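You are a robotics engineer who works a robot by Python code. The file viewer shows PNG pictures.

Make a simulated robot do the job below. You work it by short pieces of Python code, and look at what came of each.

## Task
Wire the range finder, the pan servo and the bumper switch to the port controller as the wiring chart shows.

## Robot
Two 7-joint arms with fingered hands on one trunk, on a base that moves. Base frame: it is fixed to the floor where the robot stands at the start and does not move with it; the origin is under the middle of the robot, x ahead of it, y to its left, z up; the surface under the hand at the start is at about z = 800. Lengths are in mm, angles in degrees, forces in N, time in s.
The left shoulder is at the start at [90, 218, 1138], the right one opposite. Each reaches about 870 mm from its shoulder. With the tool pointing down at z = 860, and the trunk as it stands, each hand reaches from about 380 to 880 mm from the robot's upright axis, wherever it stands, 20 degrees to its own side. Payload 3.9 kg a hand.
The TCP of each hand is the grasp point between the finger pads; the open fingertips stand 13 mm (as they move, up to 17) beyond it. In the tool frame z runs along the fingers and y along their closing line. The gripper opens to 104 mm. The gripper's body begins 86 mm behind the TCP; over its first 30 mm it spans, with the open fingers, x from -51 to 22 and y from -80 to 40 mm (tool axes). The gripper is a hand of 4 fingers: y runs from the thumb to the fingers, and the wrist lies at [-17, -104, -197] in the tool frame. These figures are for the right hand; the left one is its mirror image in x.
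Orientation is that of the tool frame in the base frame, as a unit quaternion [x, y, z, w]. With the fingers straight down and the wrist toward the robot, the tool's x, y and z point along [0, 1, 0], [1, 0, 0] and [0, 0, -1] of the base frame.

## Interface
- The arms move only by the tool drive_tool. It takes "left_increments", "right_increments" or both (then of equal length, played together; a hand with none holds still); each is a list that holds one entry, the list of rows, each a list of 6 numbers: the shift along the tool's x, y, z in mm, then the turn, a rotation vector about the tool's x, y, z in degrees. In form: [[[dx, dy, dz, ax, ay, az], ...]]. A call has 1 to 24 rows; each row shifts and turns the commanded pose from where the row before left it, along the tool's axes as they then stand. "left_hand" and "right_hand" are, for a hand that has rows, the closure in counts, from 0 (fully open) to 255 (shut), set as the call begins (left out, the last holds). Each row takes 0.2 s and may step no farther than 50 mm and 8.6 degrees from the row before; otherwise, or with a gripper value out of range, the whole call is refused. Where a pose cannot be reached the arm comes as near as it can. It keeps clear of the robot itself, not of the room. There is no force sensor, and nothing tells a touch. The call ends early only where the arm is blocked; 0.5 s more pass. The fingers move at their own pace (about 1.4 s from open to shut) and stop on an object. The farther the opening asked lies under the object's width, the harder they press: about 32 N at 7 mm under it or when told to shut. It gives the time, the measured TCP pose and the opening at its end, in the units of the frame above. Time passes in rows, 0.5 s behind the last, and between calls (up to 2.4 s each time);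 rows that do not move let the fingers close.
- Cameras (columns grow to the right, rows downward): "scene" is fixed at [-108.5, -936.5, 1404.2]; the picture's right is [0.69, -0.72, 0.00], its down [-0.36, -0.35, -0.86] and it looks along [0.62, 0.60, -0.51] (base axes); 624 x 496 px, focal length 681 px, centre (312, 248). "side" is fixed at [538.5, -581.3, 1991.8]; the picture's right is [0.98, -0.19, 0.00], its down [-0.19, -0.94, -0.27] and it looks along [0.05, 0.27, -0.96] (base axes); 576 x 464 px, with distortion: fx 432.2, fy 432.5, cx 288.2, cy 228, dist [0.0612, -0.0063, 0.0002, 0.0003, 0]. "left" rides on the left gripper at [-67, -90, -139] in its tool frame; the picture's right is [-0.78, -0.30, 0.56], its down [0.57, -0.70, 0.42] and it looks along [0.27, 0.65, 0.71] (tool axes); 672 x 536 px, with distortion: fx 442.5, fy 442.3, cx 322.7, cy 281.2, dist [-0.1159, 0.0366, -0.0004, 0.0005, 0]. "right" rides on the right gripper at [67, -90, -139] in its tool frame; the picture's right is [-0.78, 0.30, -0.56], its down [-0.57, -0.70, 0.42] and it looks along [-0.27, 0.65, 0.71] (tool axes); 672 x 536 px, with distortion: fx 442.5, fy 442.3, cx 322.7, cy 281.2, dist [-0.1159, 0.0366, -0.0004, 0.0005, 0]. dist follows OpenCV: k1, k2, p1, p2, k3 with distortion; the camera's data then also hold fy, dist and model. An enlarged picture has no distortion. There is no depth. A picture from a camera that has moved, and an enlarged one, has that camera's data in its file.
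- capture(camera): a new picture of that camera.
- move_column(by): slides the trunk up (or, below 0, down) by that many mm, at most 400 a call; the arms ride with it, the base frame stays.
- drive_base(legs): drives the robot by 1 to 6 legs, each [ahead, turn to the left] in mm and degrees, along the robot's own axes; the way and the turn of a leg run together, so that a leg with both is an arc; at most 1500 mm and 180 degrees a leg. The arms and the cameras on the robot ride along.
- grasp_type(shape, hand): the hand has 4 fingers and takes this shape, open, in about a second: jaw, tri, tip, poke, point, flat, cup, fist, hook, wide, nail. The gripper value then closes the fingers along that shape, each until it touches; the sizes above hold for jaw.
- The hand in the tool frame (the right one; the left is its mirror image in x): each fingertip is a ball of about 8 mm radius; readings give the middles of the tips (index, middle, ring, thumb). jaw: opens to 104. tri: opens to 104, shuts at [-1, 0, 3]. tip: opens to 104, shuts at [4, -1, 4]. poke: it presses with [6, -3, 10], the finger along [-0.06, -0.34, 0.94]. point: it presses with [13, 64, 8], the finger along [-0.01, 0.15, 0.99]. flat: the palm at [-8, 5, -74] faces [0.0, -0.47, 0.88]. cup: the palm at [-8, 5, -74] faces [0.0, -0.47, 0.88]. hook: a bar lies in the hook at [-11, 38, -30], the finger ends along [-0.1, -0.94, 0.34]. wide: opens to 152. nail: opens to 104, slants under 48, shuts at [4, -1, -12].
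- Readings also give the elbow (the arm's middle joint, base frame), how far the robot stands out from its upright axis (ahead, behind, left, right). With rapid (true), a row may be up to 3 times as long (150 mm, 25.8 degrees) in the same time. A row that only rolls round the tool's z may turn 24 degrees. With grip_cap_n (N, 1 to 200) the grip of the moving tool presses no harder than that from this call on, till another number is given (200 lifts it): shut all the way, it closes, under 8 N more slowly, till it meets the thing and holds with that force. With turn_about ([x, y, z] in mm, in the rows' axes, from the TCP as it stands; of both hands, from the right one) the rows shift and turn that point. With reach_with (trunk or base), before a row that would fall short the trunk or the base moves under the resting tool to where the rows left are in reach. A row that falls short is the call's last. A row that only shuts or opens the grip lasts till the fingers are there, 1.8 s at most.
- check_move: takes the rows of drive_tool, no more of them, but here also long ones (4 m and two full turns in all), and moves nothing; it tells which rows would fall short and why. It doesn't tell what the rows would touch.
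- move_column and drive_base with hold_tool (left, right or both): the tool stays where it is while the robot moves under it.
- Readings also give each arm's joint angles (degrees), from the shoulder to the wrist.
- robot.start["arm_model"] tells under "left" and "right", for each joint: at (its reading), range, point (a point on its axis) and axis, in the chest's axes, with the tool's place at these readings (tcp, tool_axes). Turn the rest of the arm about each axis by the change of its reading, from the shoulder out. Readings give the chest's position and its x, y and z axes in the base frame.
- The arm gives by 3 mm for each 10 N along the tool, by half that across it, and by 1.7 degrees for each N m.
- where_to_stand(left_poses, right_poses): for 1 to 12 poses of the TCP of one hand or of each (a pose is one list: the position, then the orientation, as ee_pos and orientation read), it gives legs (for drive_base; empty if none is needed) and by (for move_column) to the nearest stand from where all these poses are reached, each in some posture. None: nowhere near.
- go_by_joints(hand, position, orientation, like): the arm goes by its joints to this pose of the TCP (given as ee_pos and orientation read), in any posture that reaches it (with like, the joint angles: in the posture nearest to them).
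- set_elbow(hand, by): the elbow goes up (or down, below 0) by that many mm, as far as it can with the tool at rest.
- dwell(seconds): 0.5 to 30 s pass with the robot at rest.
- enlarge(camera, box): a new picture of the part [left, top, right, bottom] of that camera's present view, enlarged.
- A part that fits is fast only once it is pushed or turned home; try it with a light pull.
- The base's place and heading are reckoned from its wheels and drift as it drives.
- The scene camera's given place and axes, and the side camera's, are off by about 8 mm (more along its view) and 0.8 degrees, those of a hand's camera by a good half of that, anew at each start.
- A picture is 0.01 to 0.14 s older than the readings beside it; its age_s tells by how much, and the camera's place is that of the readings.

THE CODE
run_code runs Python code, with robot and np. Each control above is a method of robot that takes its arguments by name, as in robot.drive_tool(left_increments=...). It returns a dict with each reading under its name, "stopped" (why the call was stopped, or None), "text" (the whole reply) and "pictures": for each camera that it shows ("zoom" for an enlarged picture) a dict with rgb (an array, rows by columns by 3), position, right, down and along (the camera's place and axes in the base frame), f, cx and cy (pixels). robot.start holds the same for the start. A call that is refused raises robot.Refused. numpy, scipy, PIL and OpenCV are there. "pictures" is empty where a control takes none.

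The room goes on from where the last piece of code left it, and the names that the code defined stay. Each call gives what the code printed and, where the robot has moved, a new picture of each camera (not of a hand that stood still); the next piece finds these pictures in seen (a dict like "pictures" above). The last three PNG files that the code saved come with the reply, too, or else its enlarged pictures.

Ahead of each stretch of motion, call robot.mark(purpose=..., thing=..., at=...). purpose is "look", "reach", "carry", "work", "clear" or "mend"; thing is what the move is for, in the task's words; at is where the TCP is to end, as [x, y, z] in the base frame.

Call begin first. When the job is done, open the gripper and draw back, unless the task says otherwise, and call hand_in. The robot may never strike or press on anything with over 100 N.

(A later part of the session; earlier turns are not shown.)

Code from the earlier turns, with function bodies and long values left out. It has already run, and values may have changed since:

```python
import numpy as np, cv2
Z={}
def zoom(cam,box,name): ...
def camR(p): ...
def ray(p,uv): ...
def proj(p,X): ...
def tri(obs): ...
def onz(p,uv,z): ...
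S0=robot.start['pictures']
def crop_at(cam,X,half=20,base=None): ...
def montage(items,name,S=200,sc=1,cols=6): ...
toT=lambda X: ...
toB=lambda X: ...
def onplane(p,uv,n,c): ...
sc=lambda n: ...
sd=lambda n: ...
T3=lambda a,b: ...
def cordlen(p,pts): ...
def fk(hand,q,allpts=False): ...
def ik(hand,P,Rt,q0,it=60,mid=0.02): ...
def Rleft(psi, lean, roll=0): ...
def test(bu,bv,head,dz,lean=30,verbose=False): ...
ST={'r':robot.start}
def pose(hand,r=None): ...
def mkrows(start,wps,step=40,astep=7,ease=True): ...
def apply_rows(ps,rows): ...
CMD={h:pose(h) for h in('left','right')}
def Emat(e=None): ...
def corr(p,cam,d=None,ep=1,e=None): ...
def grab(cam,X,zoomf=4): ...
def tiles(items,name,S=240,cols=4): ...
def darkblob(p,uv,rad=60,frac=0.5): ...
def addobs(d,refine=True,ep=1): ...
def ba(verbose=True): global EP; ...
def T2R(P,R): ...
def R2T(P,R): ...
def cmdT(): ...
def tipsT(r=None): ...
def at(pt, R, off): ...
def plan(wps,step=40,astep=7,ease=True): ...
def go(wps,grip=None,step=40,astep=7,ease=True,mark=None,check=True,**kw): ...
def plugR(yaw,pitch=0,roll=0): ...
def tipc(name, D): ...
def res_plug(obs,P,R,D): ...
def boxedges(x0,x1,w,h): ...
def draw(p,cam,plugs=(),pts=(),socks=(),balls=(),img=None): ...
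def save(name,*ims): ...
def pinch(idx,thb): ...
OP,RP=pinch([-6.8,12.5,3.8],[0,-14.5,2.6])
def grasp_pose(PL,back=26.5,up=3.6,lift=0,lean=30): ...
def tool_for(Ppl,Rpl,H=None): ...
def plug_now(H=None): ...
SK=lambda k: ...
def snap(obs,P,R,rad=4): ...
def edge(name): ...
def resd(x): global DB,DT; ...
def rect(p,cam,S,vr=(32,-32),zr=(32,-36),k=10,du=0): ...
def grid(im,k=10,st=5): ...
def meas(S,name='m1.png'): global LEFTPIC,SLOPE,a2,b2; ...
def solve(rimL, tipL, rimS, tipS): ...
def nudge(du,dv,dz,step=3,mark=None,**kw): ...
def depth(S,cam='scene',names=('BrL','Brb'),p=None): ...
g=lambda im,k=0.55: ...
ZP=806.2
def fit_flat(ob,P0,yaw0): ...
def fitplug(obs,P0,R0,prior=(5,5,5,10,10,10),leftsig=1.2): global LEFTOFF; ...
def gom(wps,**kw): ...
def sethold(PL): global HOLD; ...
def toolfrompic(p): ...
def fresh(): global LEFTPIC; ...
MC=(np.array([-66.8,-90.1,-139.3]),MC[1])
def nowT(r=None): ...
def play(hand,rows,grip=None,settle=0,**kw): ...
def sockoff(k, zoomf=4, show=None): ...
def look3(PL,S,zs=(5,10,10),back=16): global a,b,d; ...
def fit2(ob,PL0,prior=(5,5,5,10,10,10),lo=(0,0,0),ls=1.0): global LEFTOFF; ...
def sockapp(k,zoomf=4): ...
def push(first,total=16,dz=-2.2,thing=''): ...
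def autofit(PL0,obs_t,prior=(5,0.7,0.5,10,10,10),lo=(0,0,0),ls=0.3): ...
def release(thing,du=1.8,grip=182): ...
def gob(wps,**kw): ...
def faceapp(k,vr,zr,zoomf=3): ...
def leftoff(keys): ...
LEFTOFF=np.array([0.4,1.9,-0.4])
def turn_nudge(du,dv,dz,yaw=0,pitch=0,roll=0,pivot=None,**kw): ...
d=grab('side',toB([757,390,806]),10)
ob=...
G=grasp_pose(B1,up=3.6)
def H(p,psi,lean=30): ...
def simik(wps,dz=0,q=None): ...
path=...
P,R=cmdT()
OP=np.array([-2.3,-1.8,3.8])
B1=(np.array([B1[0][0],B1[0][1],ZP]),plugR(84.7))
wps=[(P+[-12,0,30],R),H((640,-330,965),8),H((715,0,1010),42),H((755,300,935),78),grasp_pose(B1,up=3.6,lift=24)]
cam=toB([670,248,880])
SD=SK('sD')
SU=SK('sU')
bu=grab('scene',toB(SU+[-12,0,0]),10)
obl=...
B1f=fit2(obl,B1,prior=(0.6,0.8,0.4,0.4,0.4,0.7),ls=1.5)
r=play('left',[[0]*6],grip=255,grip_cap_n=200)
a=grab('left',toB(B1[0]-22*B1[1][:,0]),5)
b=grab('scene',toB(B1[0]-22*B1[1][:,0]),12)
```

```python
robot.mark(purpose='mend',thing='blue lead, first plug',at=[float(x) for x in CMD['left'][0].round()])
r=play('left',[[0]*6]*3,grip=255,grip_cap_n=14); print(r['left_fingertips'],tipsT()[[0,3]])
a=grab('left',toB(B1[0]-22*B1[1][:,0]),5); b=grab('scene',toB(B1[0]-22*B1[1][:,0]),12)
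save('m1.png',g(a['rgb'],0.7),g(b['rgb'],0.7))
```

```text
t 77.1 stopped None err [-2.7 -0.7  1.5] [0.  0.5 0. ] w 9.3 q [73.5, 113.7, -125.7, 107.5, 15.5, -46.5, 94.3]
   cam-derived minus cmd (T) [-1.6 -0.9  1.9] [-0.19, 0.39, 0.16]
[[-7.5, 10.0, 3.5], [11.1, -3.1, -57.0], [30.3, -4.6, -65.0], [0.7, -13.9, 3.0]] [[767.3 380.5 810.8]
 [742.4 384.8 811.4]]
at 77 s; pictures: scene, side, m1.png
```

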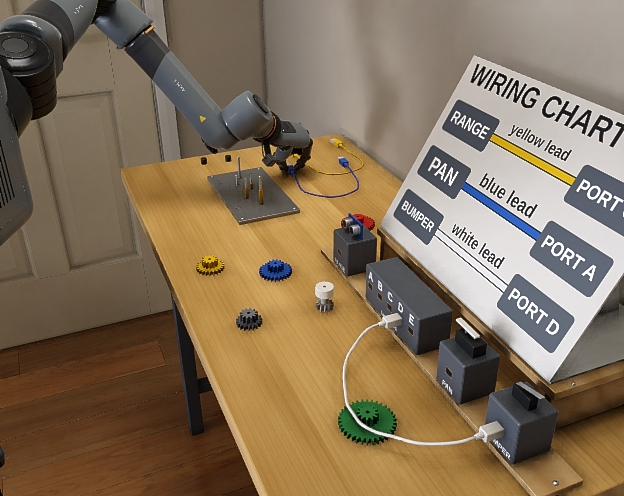

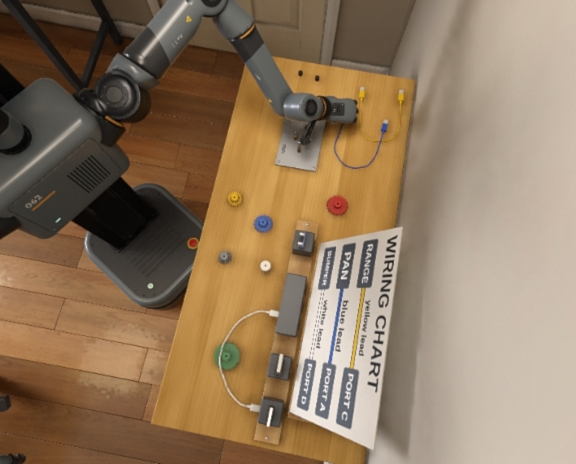

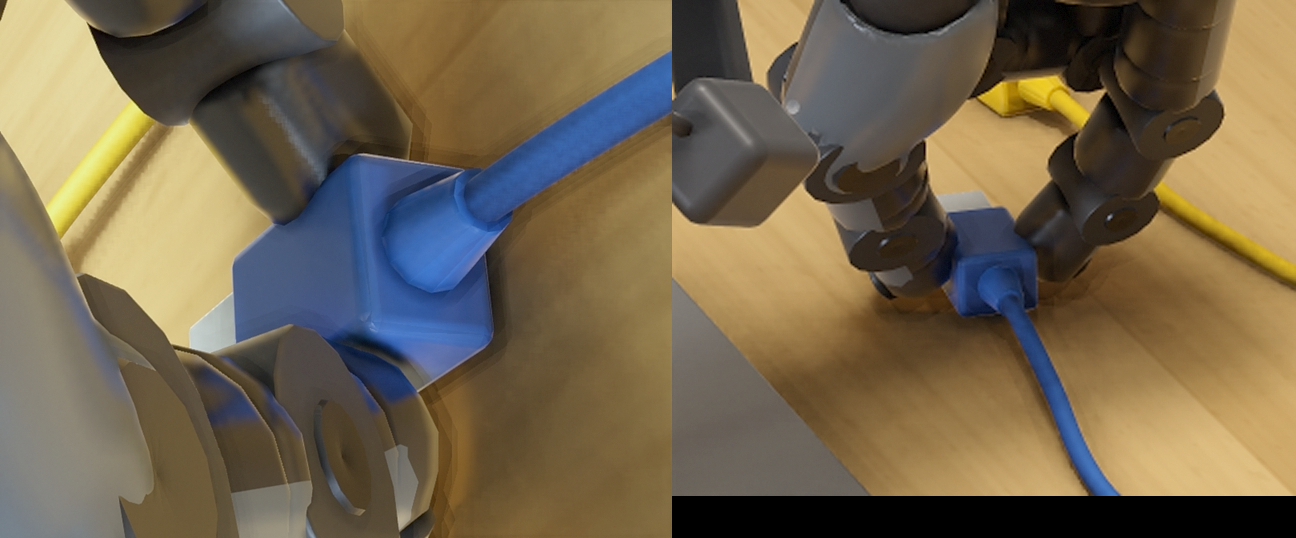

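```python
P,R=cmdT()
r=go([(P+[0,0,20],R),H((775,365,900),84),H((820,340,1100),78),H((835,345,1250),68)],step=27,astep=6,mark=('carry','blue lead'),settle=1.0)
c=toB([820,300,1020])
save('m1.png',grab('scene',c,2)['rgb'],grab('side',c,2.5)['rgb'])
```

```text
t 80.9 stopped None err [2.1 0.4 2.8] [-0.2  0.1  0.1] w 7.9 q [96.2, 111.5, -73.5, 85.3, 68.9, -75.2, 7.4]
   cam-derived minus cmd (T) [1.2 1.  3.9] [-0.16, -0.13, 0.24]
n 17 tips tool [-8.3, 10.9, 4.2] [2.1, -14.4, 2.9] | T index [ 848.1  338.6 1252.8] thumb [ 824.2  351.7 1254.8] mid [ 836.1  345.1 1253.8]
at 82 s; pictures: scene, left, side, m1.png
```

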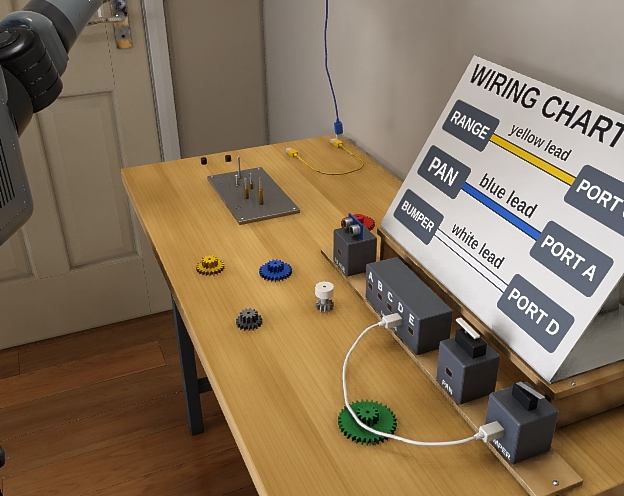

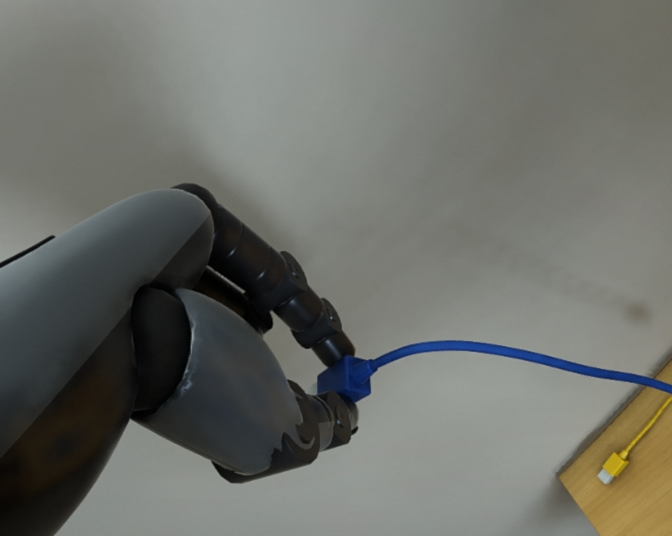

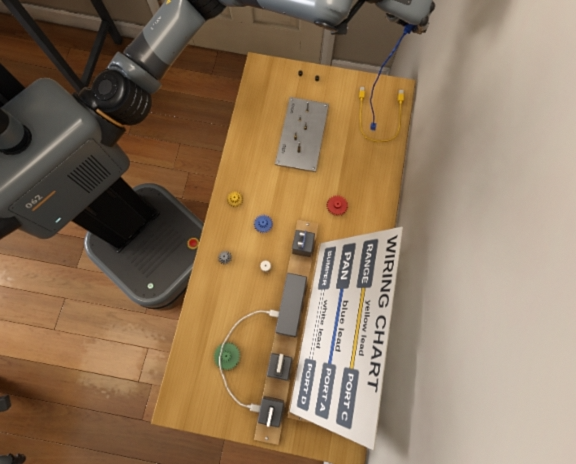

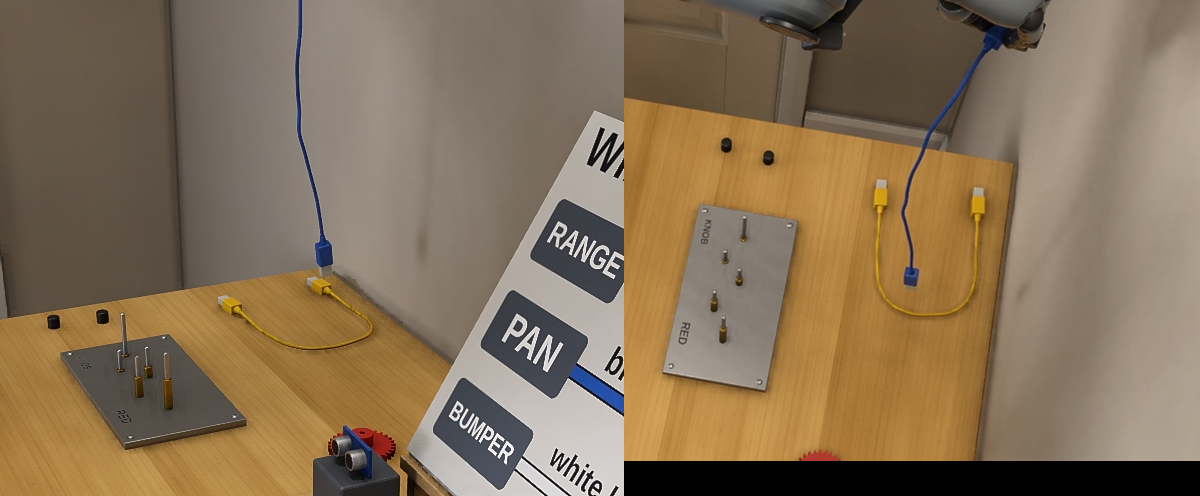

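```python
def colorblob(p,color):
    im=p['rgb'].astype(int); r_,g_,b_=im[...,0],im[...,1],im[...,2]
    m=(b_>r_+35)&(b_>g_+15) if color=='blue' else (r_>b_+110)&(g_>b_+85)&(b_<45)
    return m
s1=robot.capture(camera='scene')['pictures']['scene']; s2=robot.capture(camera='side')['pictures']['side']
X,e=tri([(corr(s1,'scene'),(339,128)),(corr(s2,'side'),(373,127))]); print(toT(X),e)
b=grab('scene',X,10); d=grab('side',X,10); save('m1.png',g(b['rgb'],0.7),g(d['rgb'],0.7))
```

```text
[833.4 304.1 915.9] [0.2, 0.2]
at 85 s; pictures: m1.png
```

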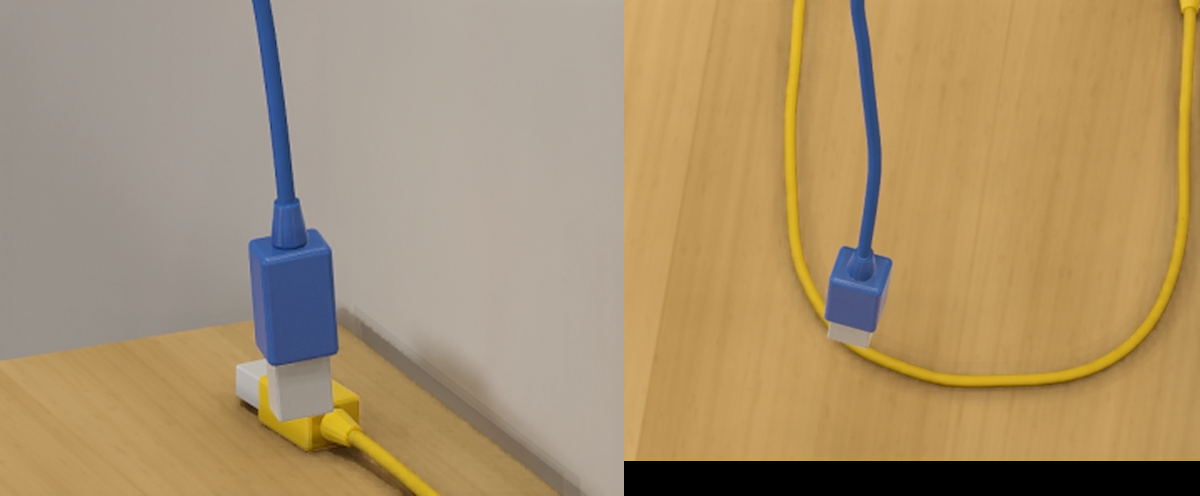

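```python
wps=[H((745,170,1255),30),H((620,0,1250),-10),H((520,-195,1215),-50)]
r=go(wps,step=31,astep=6,mark=('carry','blue lead'),settle=1.0)
print(r['left_elbow'])
```

```text
t 89.9 stopped None err [1.7 2.1 2.5] [0.  0.3 0.1] w 11.3 q [112.8, 89.3, -71.3, 118.5, 138.2, -53.3, -47.3]
   cam-derived minus cmd (T) [1.  1.7 3. ] [-0.07, 0.35, 0.31]
n 21 tips tool [-8.9, 10.1, 4.5] [1.9, -14.4, 1.7] | T index [ 509.  -199.6 1216.2] thumb [ 531.2 -184.8 1219.8] mid [ 520.1 -192.2 1218. ]
[538.6, 80.5, 1282.7]
at 91 s; pictures: scene, left, side
```

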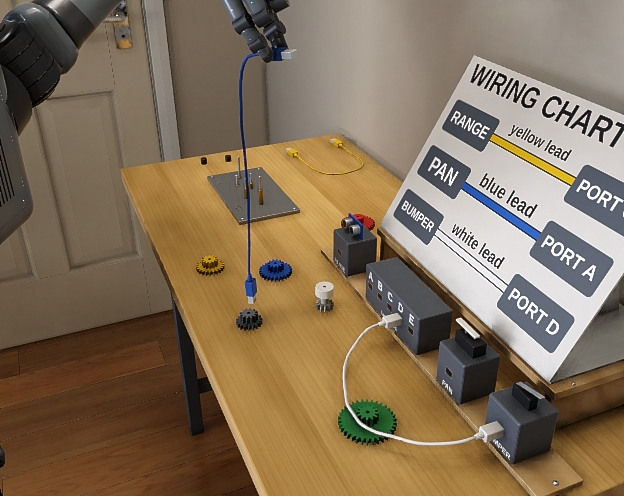

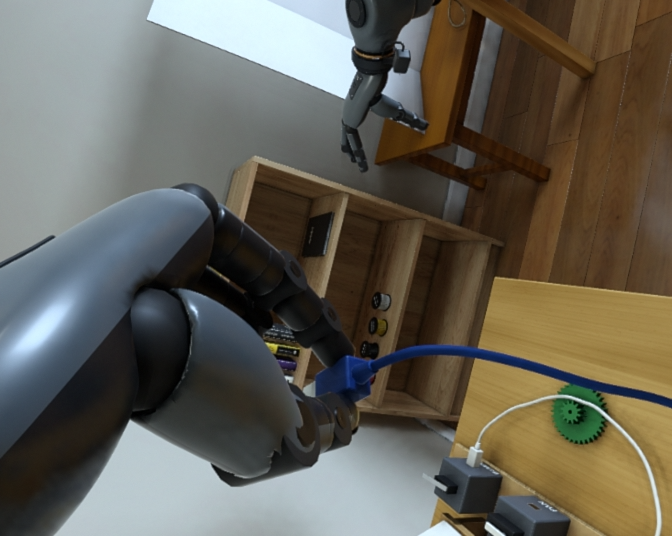

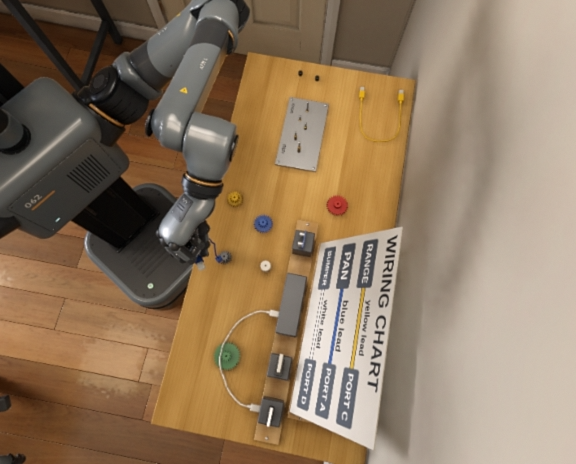

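```python
s1=robot.capture(camera='scene')['pictures']['scene']; fresh()
X0=toB([485,-165,878])
b=grab('scene',X0,7); d=grab('side',X0,7); save('m1.png',g(b['rgb'],0.7),g(d['rgb'],0.7)); bh,dh=b,d
PLn=plug_now(); c=toB(PLn[0]-18*PLn[1][:,0]); a=grab('left',c,5); b=grab('scene',c,8); d=grab('side',c,8)
save('m2.png',g(a['rgb'],0.6),g(b['rgb'],0.6),g(d['rgb'],0.6))
```

```text
at 94 s; pictures: m1.png, m2.png
```

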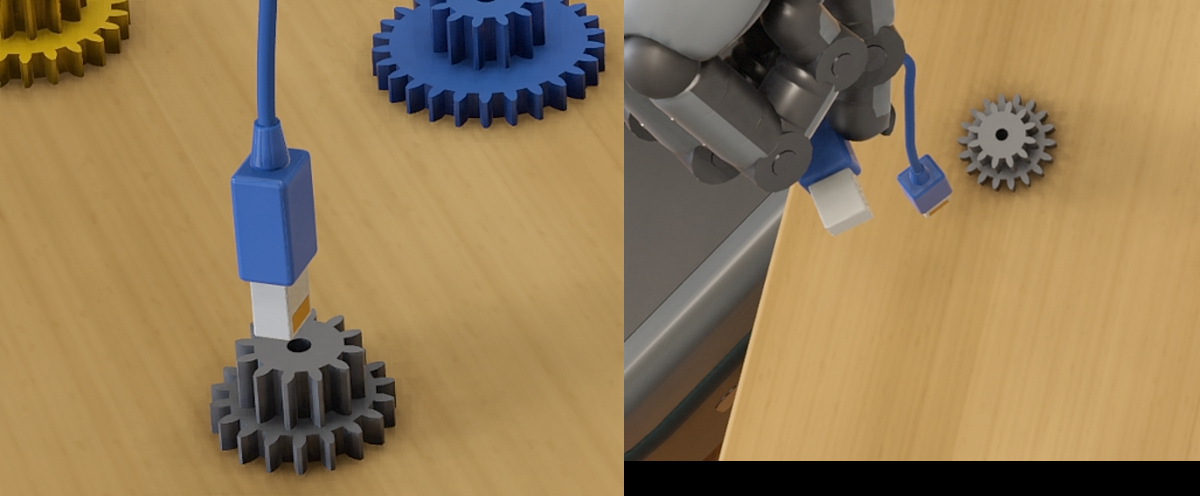

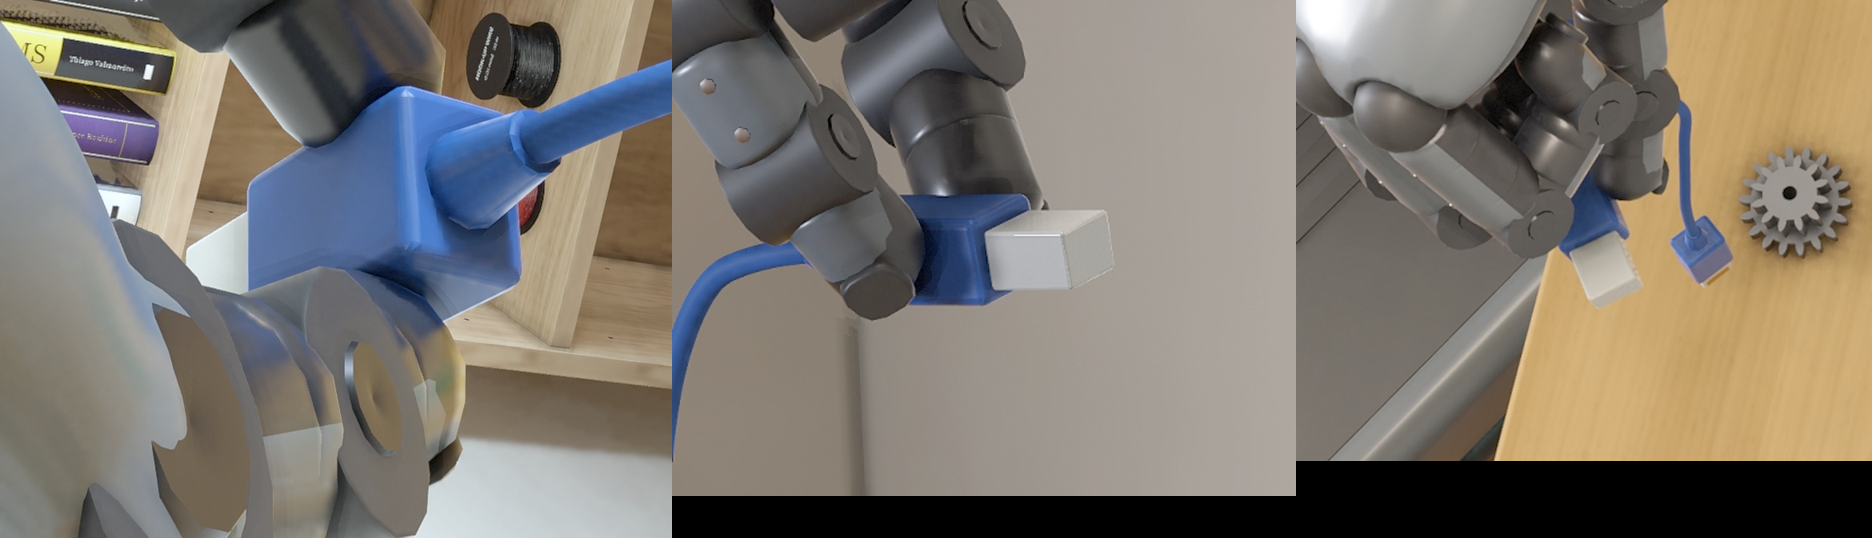

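```python
print(T3((corr(bh,'scene'),(274,222)),(corr(dh,'side'),(300,185))), nowT()[0]+nowT()[1]@OP)
zt=888
for q in [(273,175),(299,154),(329,191),(302,216)]: print(toT(onz(corr(dh,'side'),q,zt)))
ob=[('left',a,{'BtR':[(262,175),(295,153),(385,98)],'Bft':[(248,205),(249,275)],'BrR':[(425,92),(495,113)],'Brb':[(519,225),(521,270)],'BbL':[(505,294),(455,316)],'TtR':[(238,217),(198,240)],'Tft':[(187,262)]}),
('scene',b,{'TtL':[(375,210),(425,209)],'TfL':[(437,222),(441,255)],'Tfb':[(432,273),(408,285)],'TbR':[(330,290),(388,290)],'BtL':[(285,194),(345,194)],'BbR':[(255,305),(302,305)]})]
PLf=fit2(ob,PLn,prior=(5,5,5,20,20,20),ls=1.5); sethold(PLf)
```

```text
(array([ 482. , -145.7,  874.8]), [0.1, 0.1]) [ 520.9 -193.4 1218. ]
[ 474.  -146.1  888. ]
[ 481.6 -136.5  888. ]
[ 495.8 -147.9  888. ]
[ 488.3 -159.   888. ]
P [536.54, -215.89, 1215.7] yaw,pitchup,roll -53.7 6.8 2.5 leftoff [-0.17, 0.02, -0.48] sd [0.56, 1.38, 0.39, 0.45, 0.6, 0.31] res []
P [536.7, -215.59, 1215.64] yaw,pitchup,roll -53.3 6.7 2.1 leftoff [0.12, -0.36, -0.94] sd [0.58, 1.43, 0.41, 0.45, 0.59, 0.31] res []
rel. socket [-139.   252.5  376. ]
hold [19.2  5.2 18.5] [-168.2  -26.2  -33.9]
at 94 s; pictures: fit.png
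```

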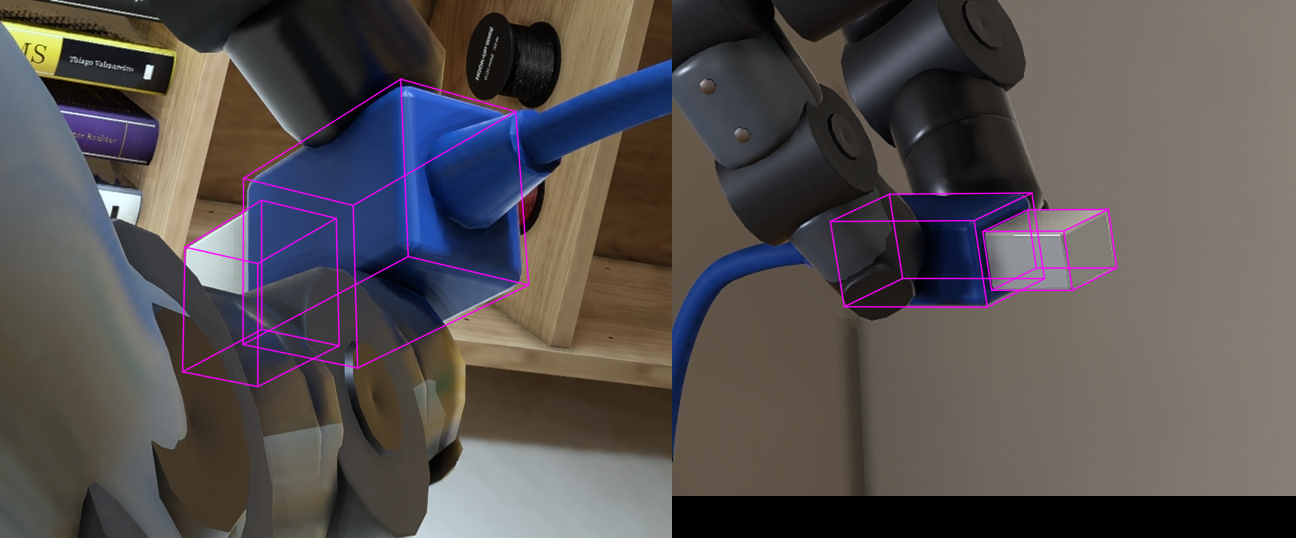

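```python
wps=[H((527,-224,1172),-50),H((562,-255,1135),-48),H((603,-297,1078),-42),H((615,-325,1010),-30)]
r=go(wps,step=20,astep=5,mark=('carry','blue lead'),settle=0.5)
X0=toB([505,-195,808]); b=grab('scene',X0,7); d=grab('side',X0,7); save('m1.png',g(b['rgb'],0.7),g(d['rgb'],0.7))
```

```text
t 97.0 stopped None err [1.5 0.7 0.7] [-0.2  0.2 -0.1] w 9.3 q [110.8, 62.7, -108.6, 111.6, 75.7, -16.2, 4.4]
   cam-derived minus cmd (T) [-0.8  0.8  1.2] [-0.24, 0.06, 0.17]
n 14 tips tool [-8.2, 11.3, 3.7] [0.9, -14.6, 3.5] | T index [ 604.9 -335.2 1010.6] thumb [ 620.8 -312.9 1010.9] mid [ 612.9 -324.1 1010.8]
at 98 s; pictures: scene, left, side, m1.png
```

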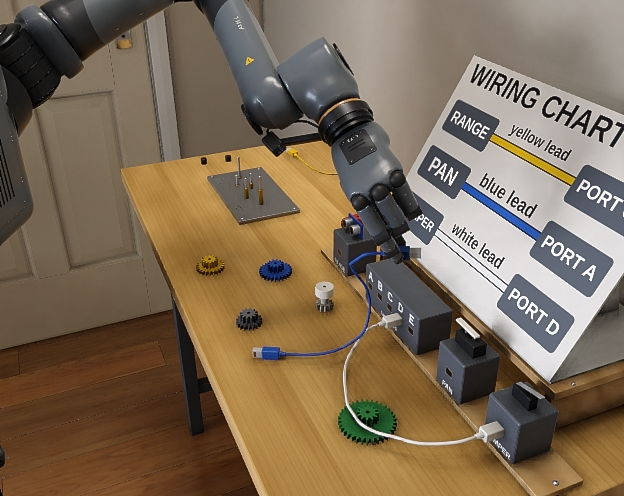

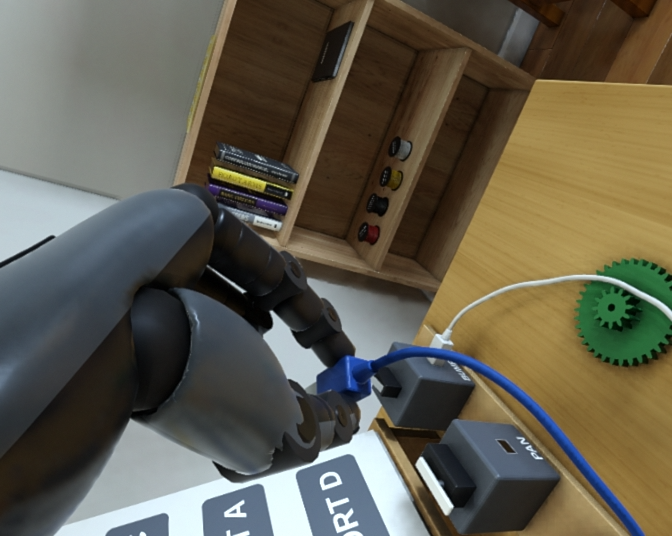

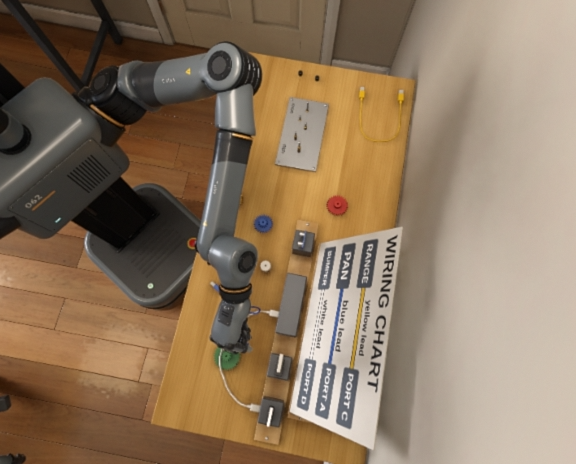

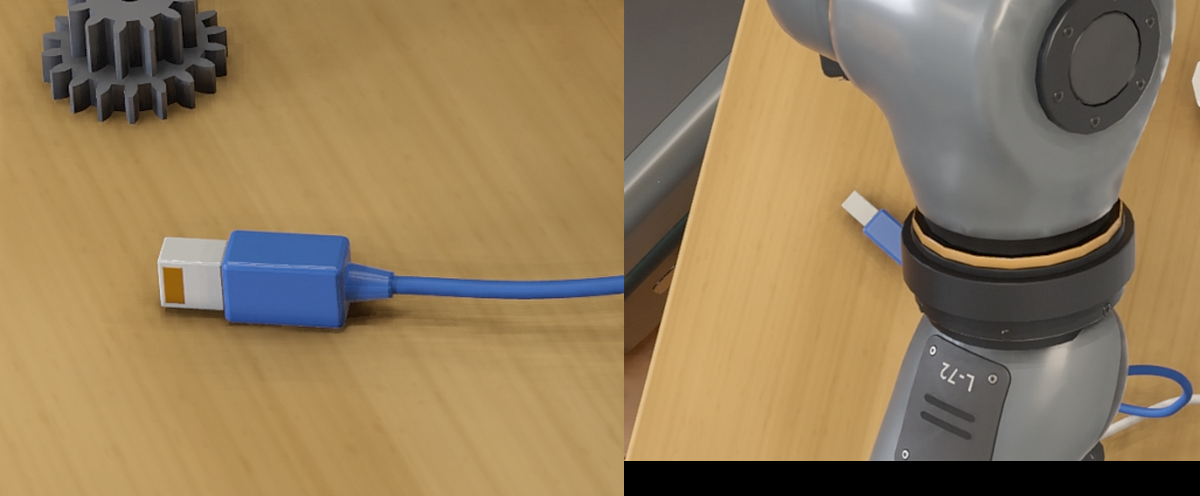

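```python
wps=[H((600,-375,945),-28),H((605,-385,885),-14)]
r=go(wps,step=18,astep=5,mark=('carry','blue lead plug to the pan servo'),settle=0.5)
X0=toB([520,-230,808]); b=grab('scene',X0,4); d=grab('side',X0,4); save('m1.png',g(b['rgb'],0.7),g(d['rgb'],0.7))
```

```text
t 99.8 stopped None err [ 1.  -1.   0.7] [-0.2 -0.  -0.1] w 8.7 q [83.0, 43.7, -94.2, 98.2, 29.9, -35.4, 41.3]
   cam-derived minus cmd (T) [ 0.8 -1.8  1.2] [-0.07, -0.12, -0.02]
n 9 tips tool [-8.4, 9.8, 3.7] [0.5, -15.0, 2.9] | T index [ 599.8 -398.4  885.3] thumb [ 608.5 -373.6  886.3] mid [ 604.2 -386.   885.8]
at 100 s; pictures: scene, left, side, m1.png
```

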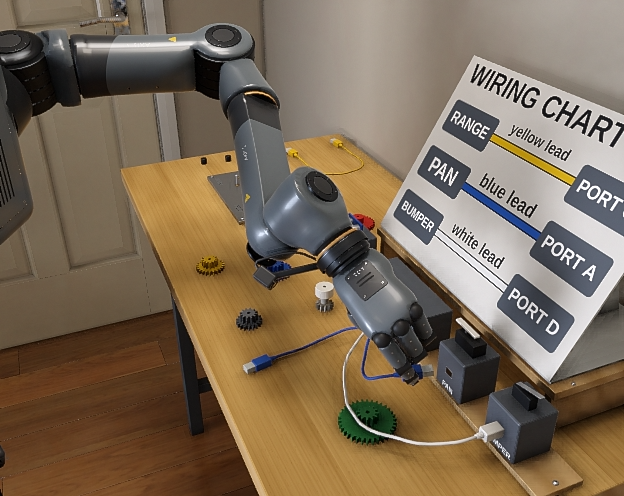

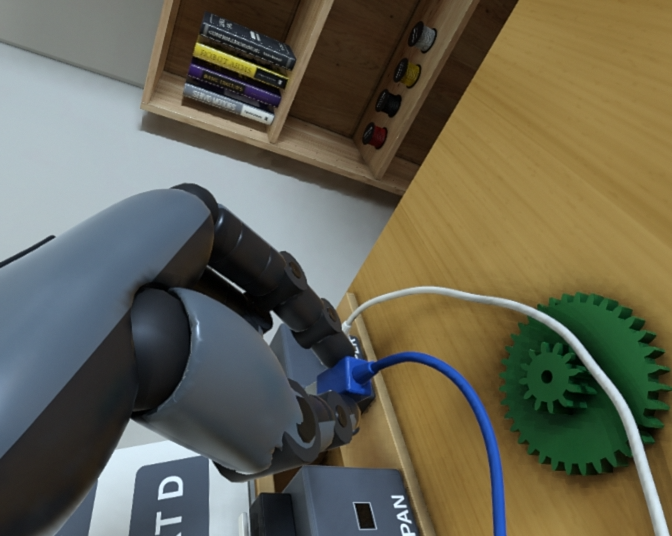

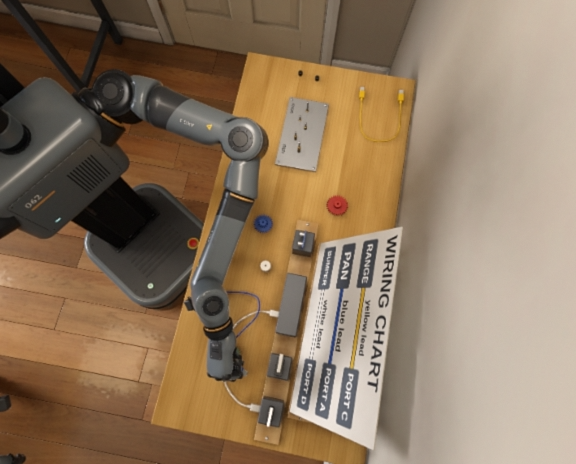

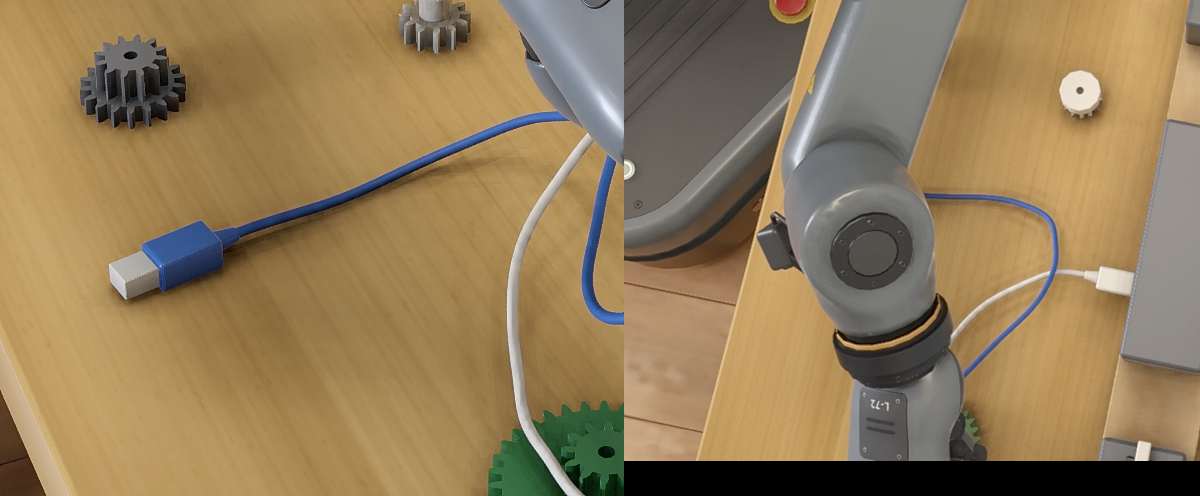

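```python
S=SK('sP'); BIAS=np.array([0,0,1.2])
r=gob([tool_for(S+[-22,-4,14],plugR(-3)),tool_for(S+[-7,0,0],plugR(0))],step=14,astep=4,mark=('carry','blue lead plug to the pan servo'),grip_cap_n=18,settle=0.5)
look3(plug_now(),S); lo=leftoff([('sP',(14,-2),(-18,-28))])
simik([H((470,-205,810),190),H((480,-200,880),170),H((500,-180,930),120),H((540,-160,920),60),H((620,-150,870),10)])
```

```text
t 102.0 stopped None err [1.2 1.2 1.7] [-0.2 -0.   0.1] w 10.7 q [76.1, 42.0, -90.9, 93.1, 27.8, -43.2, 53.1]
   cam-derived minus cmd (T) [-0.1  0.4  0.3] [-0.15, 0.01, 0.13]
n 6 tips tool [-8.4, 9.8, 3.7] [2.1, -15.0, 3.2] | T index [ 639.9 -375.2  843.2] thumb [ 642.2 -348.3  843.3] mid [ 641.1 -361.8  843.2]
('sP', (14, -2), (-18, -28)) 5.0 -4.2 score 0.27
leftoff [0.0, 0.0, 0.0]
[ 469. -204.  815.] [  86.   26. -110.   54.  -42.  107.   -9.] 0.0 8 elbow [ 513.    6. 1116.]
[ 480. -199.  885.] [ 100.   23. -118.   57.  -43.  114.  -26.] 0.0 1 elbow [ 496.  -20. 1182.]
[ 501. -179.  935.] [ 120.   22. -123.   76.  -64.  107.  -61.] 0.0 8 elbow [ 452.  -33. 1275.]
[ 541. -160.  925.] [ 120.   42. -113.  112. -108.   88.  -84.] 0.0 27 elbow [ 484.   55. 1302.]
[ 621. -151.  875.] [  88.   78.  -95.  124. -145.   48. -131.] 0.0 19 elbow [ 515.  245. 1202.]
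at 102 s; pictures: scene, left, side, m1.png
```

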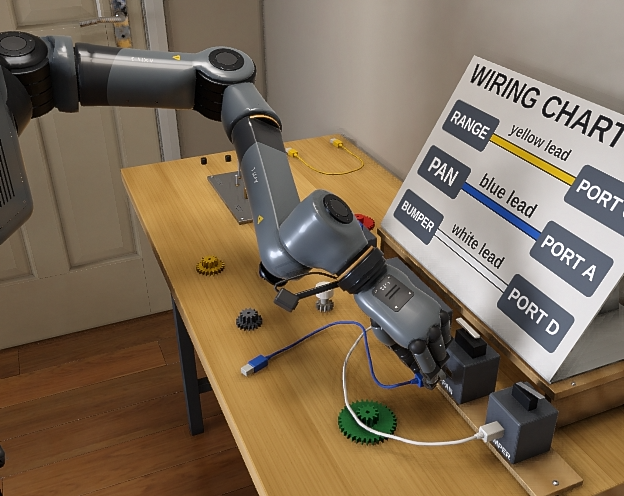

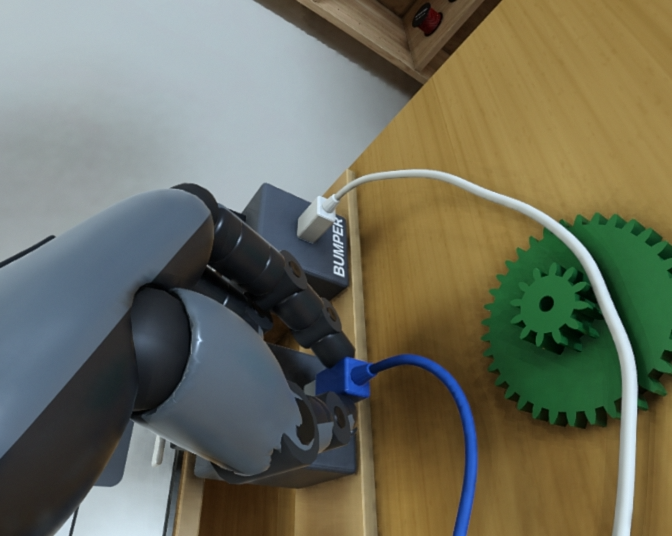

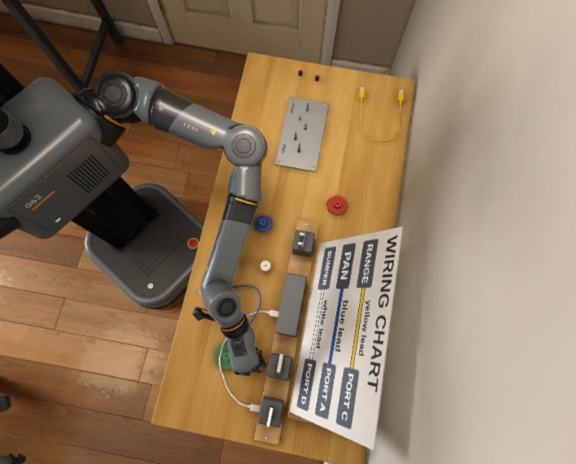

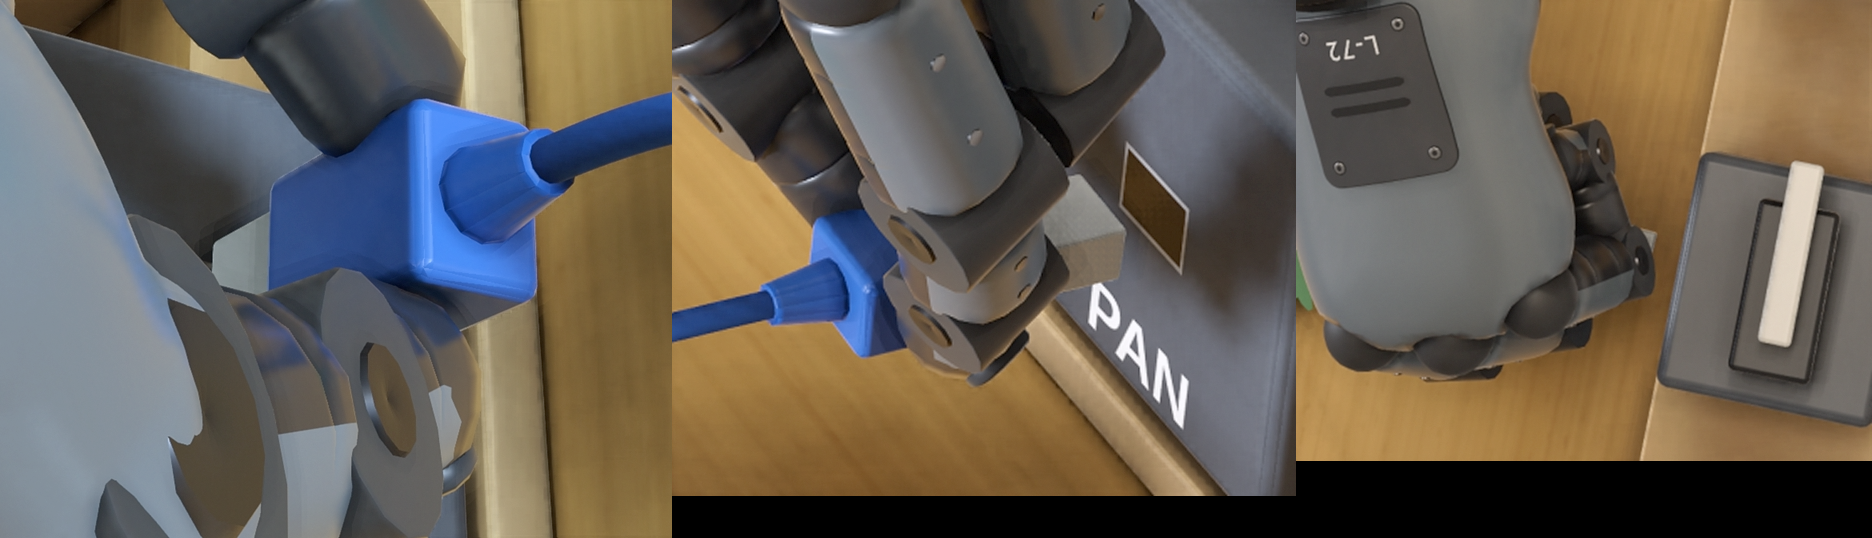

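```python
lo=leftoff([('sU',(24,0),(-18,-28))])
ob=[('left',a,{'BtR':[(285,174),(315,157),(398,108)],'Bft':[(270,205),(269,275)],'BrR':[(435,104),(505,122)],'Brb':[(536,235),(537,285)],'BbL':[(522,305),(475,326)],'TtR':[(258,219),(222,238)],'Tft':[(213,260)]}),
('scene',b,{'Tft':[(418,187),(445,222)],'TfR':[(453,242),(451,270)],'TbR':[(435,283),(398,292)],'BtL':[(155,217),(182,211)],'BrL':[(141,232),(139,255)],'Brb':[(170,330),(184,351)],'BbR':[(202,355),(228,348)]}),('side',d,{'TtL':[(354,231)],'Tft':[(361,240)]})]
PLf=fit2(ob,plug_now(),lo=lo,ls=0.5)
```

```text
('sU', (24, 0), (-18, -28)) 0.1 -0.8 score 0.99
leftoff [0.2, -0.28, 0.65]
P [668.32, -363.32, 838.86] yaw,pitchup,roll -3.3 -2.4 -1.7 leftoff [0.02, 0.61, -0.08] sd [0.23, 0.3, 0.32, 0.94, 0.32, 0.26] res [('le:BrR', -1.7), ('sc:BtL', -1.7), ('sc:BtL', -1.6)]
P [668.18, -363.19, 838.99] yaw,pitchup,roll -3.1 -2.1 -1.1 leftoff [-0.23, 0.78, -0.02] sd [0.21, 0.31, 0.32, 1.03, 0.35, 0.28] res [('sc:TbR', 2.6)]
rel. socket [-7.7  0.  -0.7]
at 102 s; pictures: fit.png
```

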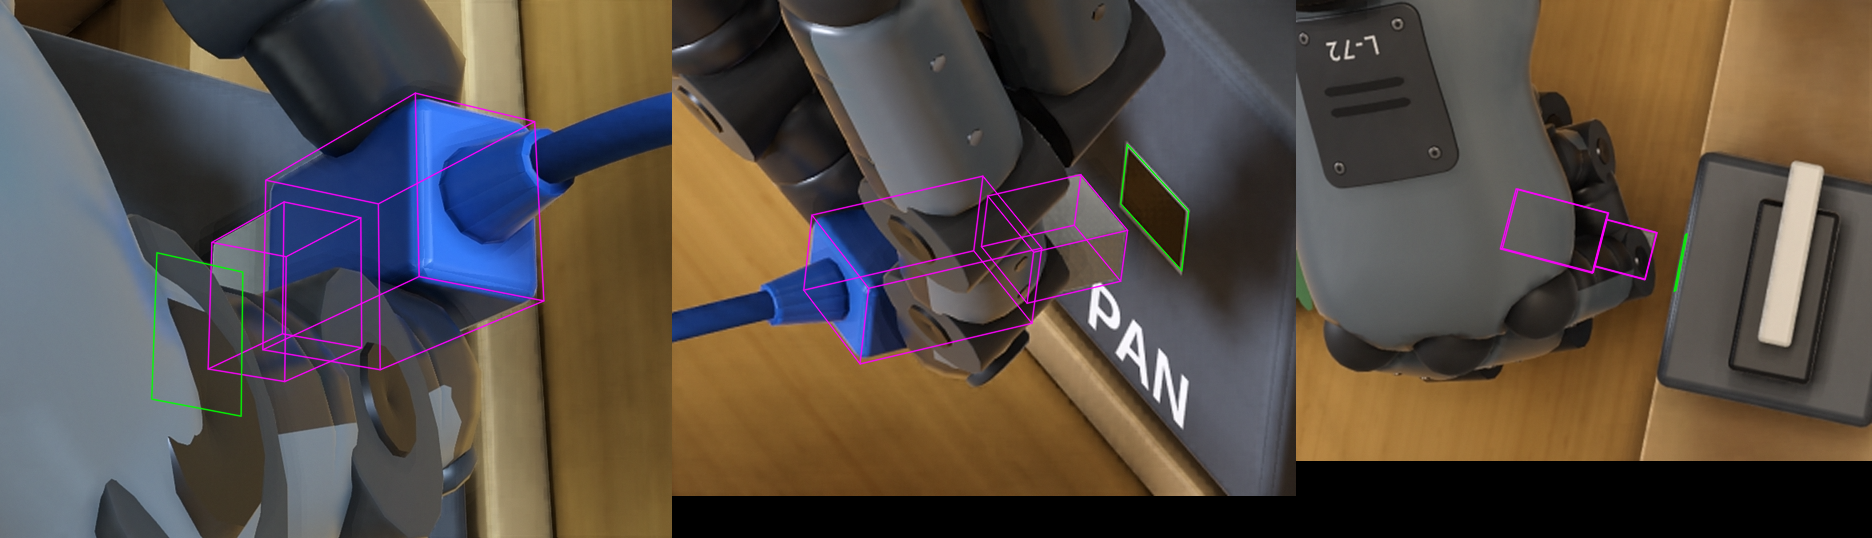

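```python
sethold(PLf)
r=gom([tool_for(S+[-1.3,0,0],plugR(0))],step=3,astep=2,ease=False,mark=('work','blue lead plug into the pan servo'),settle=0.5)
look3(plug_now(),S); lo=leftoff([('sU',(24,0),(-18,-28))]); meas(S,'m2.png')
```

```text
hold [18.3  5.8 18.7] [-167.9  -30.5  -37.7]
cmd-true [ 0.2 -0.9 -1. ]
t 103.5 stopped None err [0.6 0.1 1.3] [ 0.3 -0.1  0. ] w 10.7 q [76.5, 39.7, -91.2, 91.3, 26.9, -47.4, 54.3]
   cam-derived minus cmd (T) [-1.9 -0.1  1.1] [0.17, -0.01, 0.23]
n 3 tips tool [-8.4, 9.8, 3.7] [2.1, -15.0, 3.2] | T index [ 645.  -377.2  843.4] thumb [ 645.8 -350.3  844.1] mid [ 645.4 -363.8  843.8]
('sU', (24, 0), (-18, -28)) -1.0 -0.3 score 0.99
leftoff [0.48, 0.58, -0.03]
at 104 s; pictures: scene, left, side, m1.png, m2.png
```

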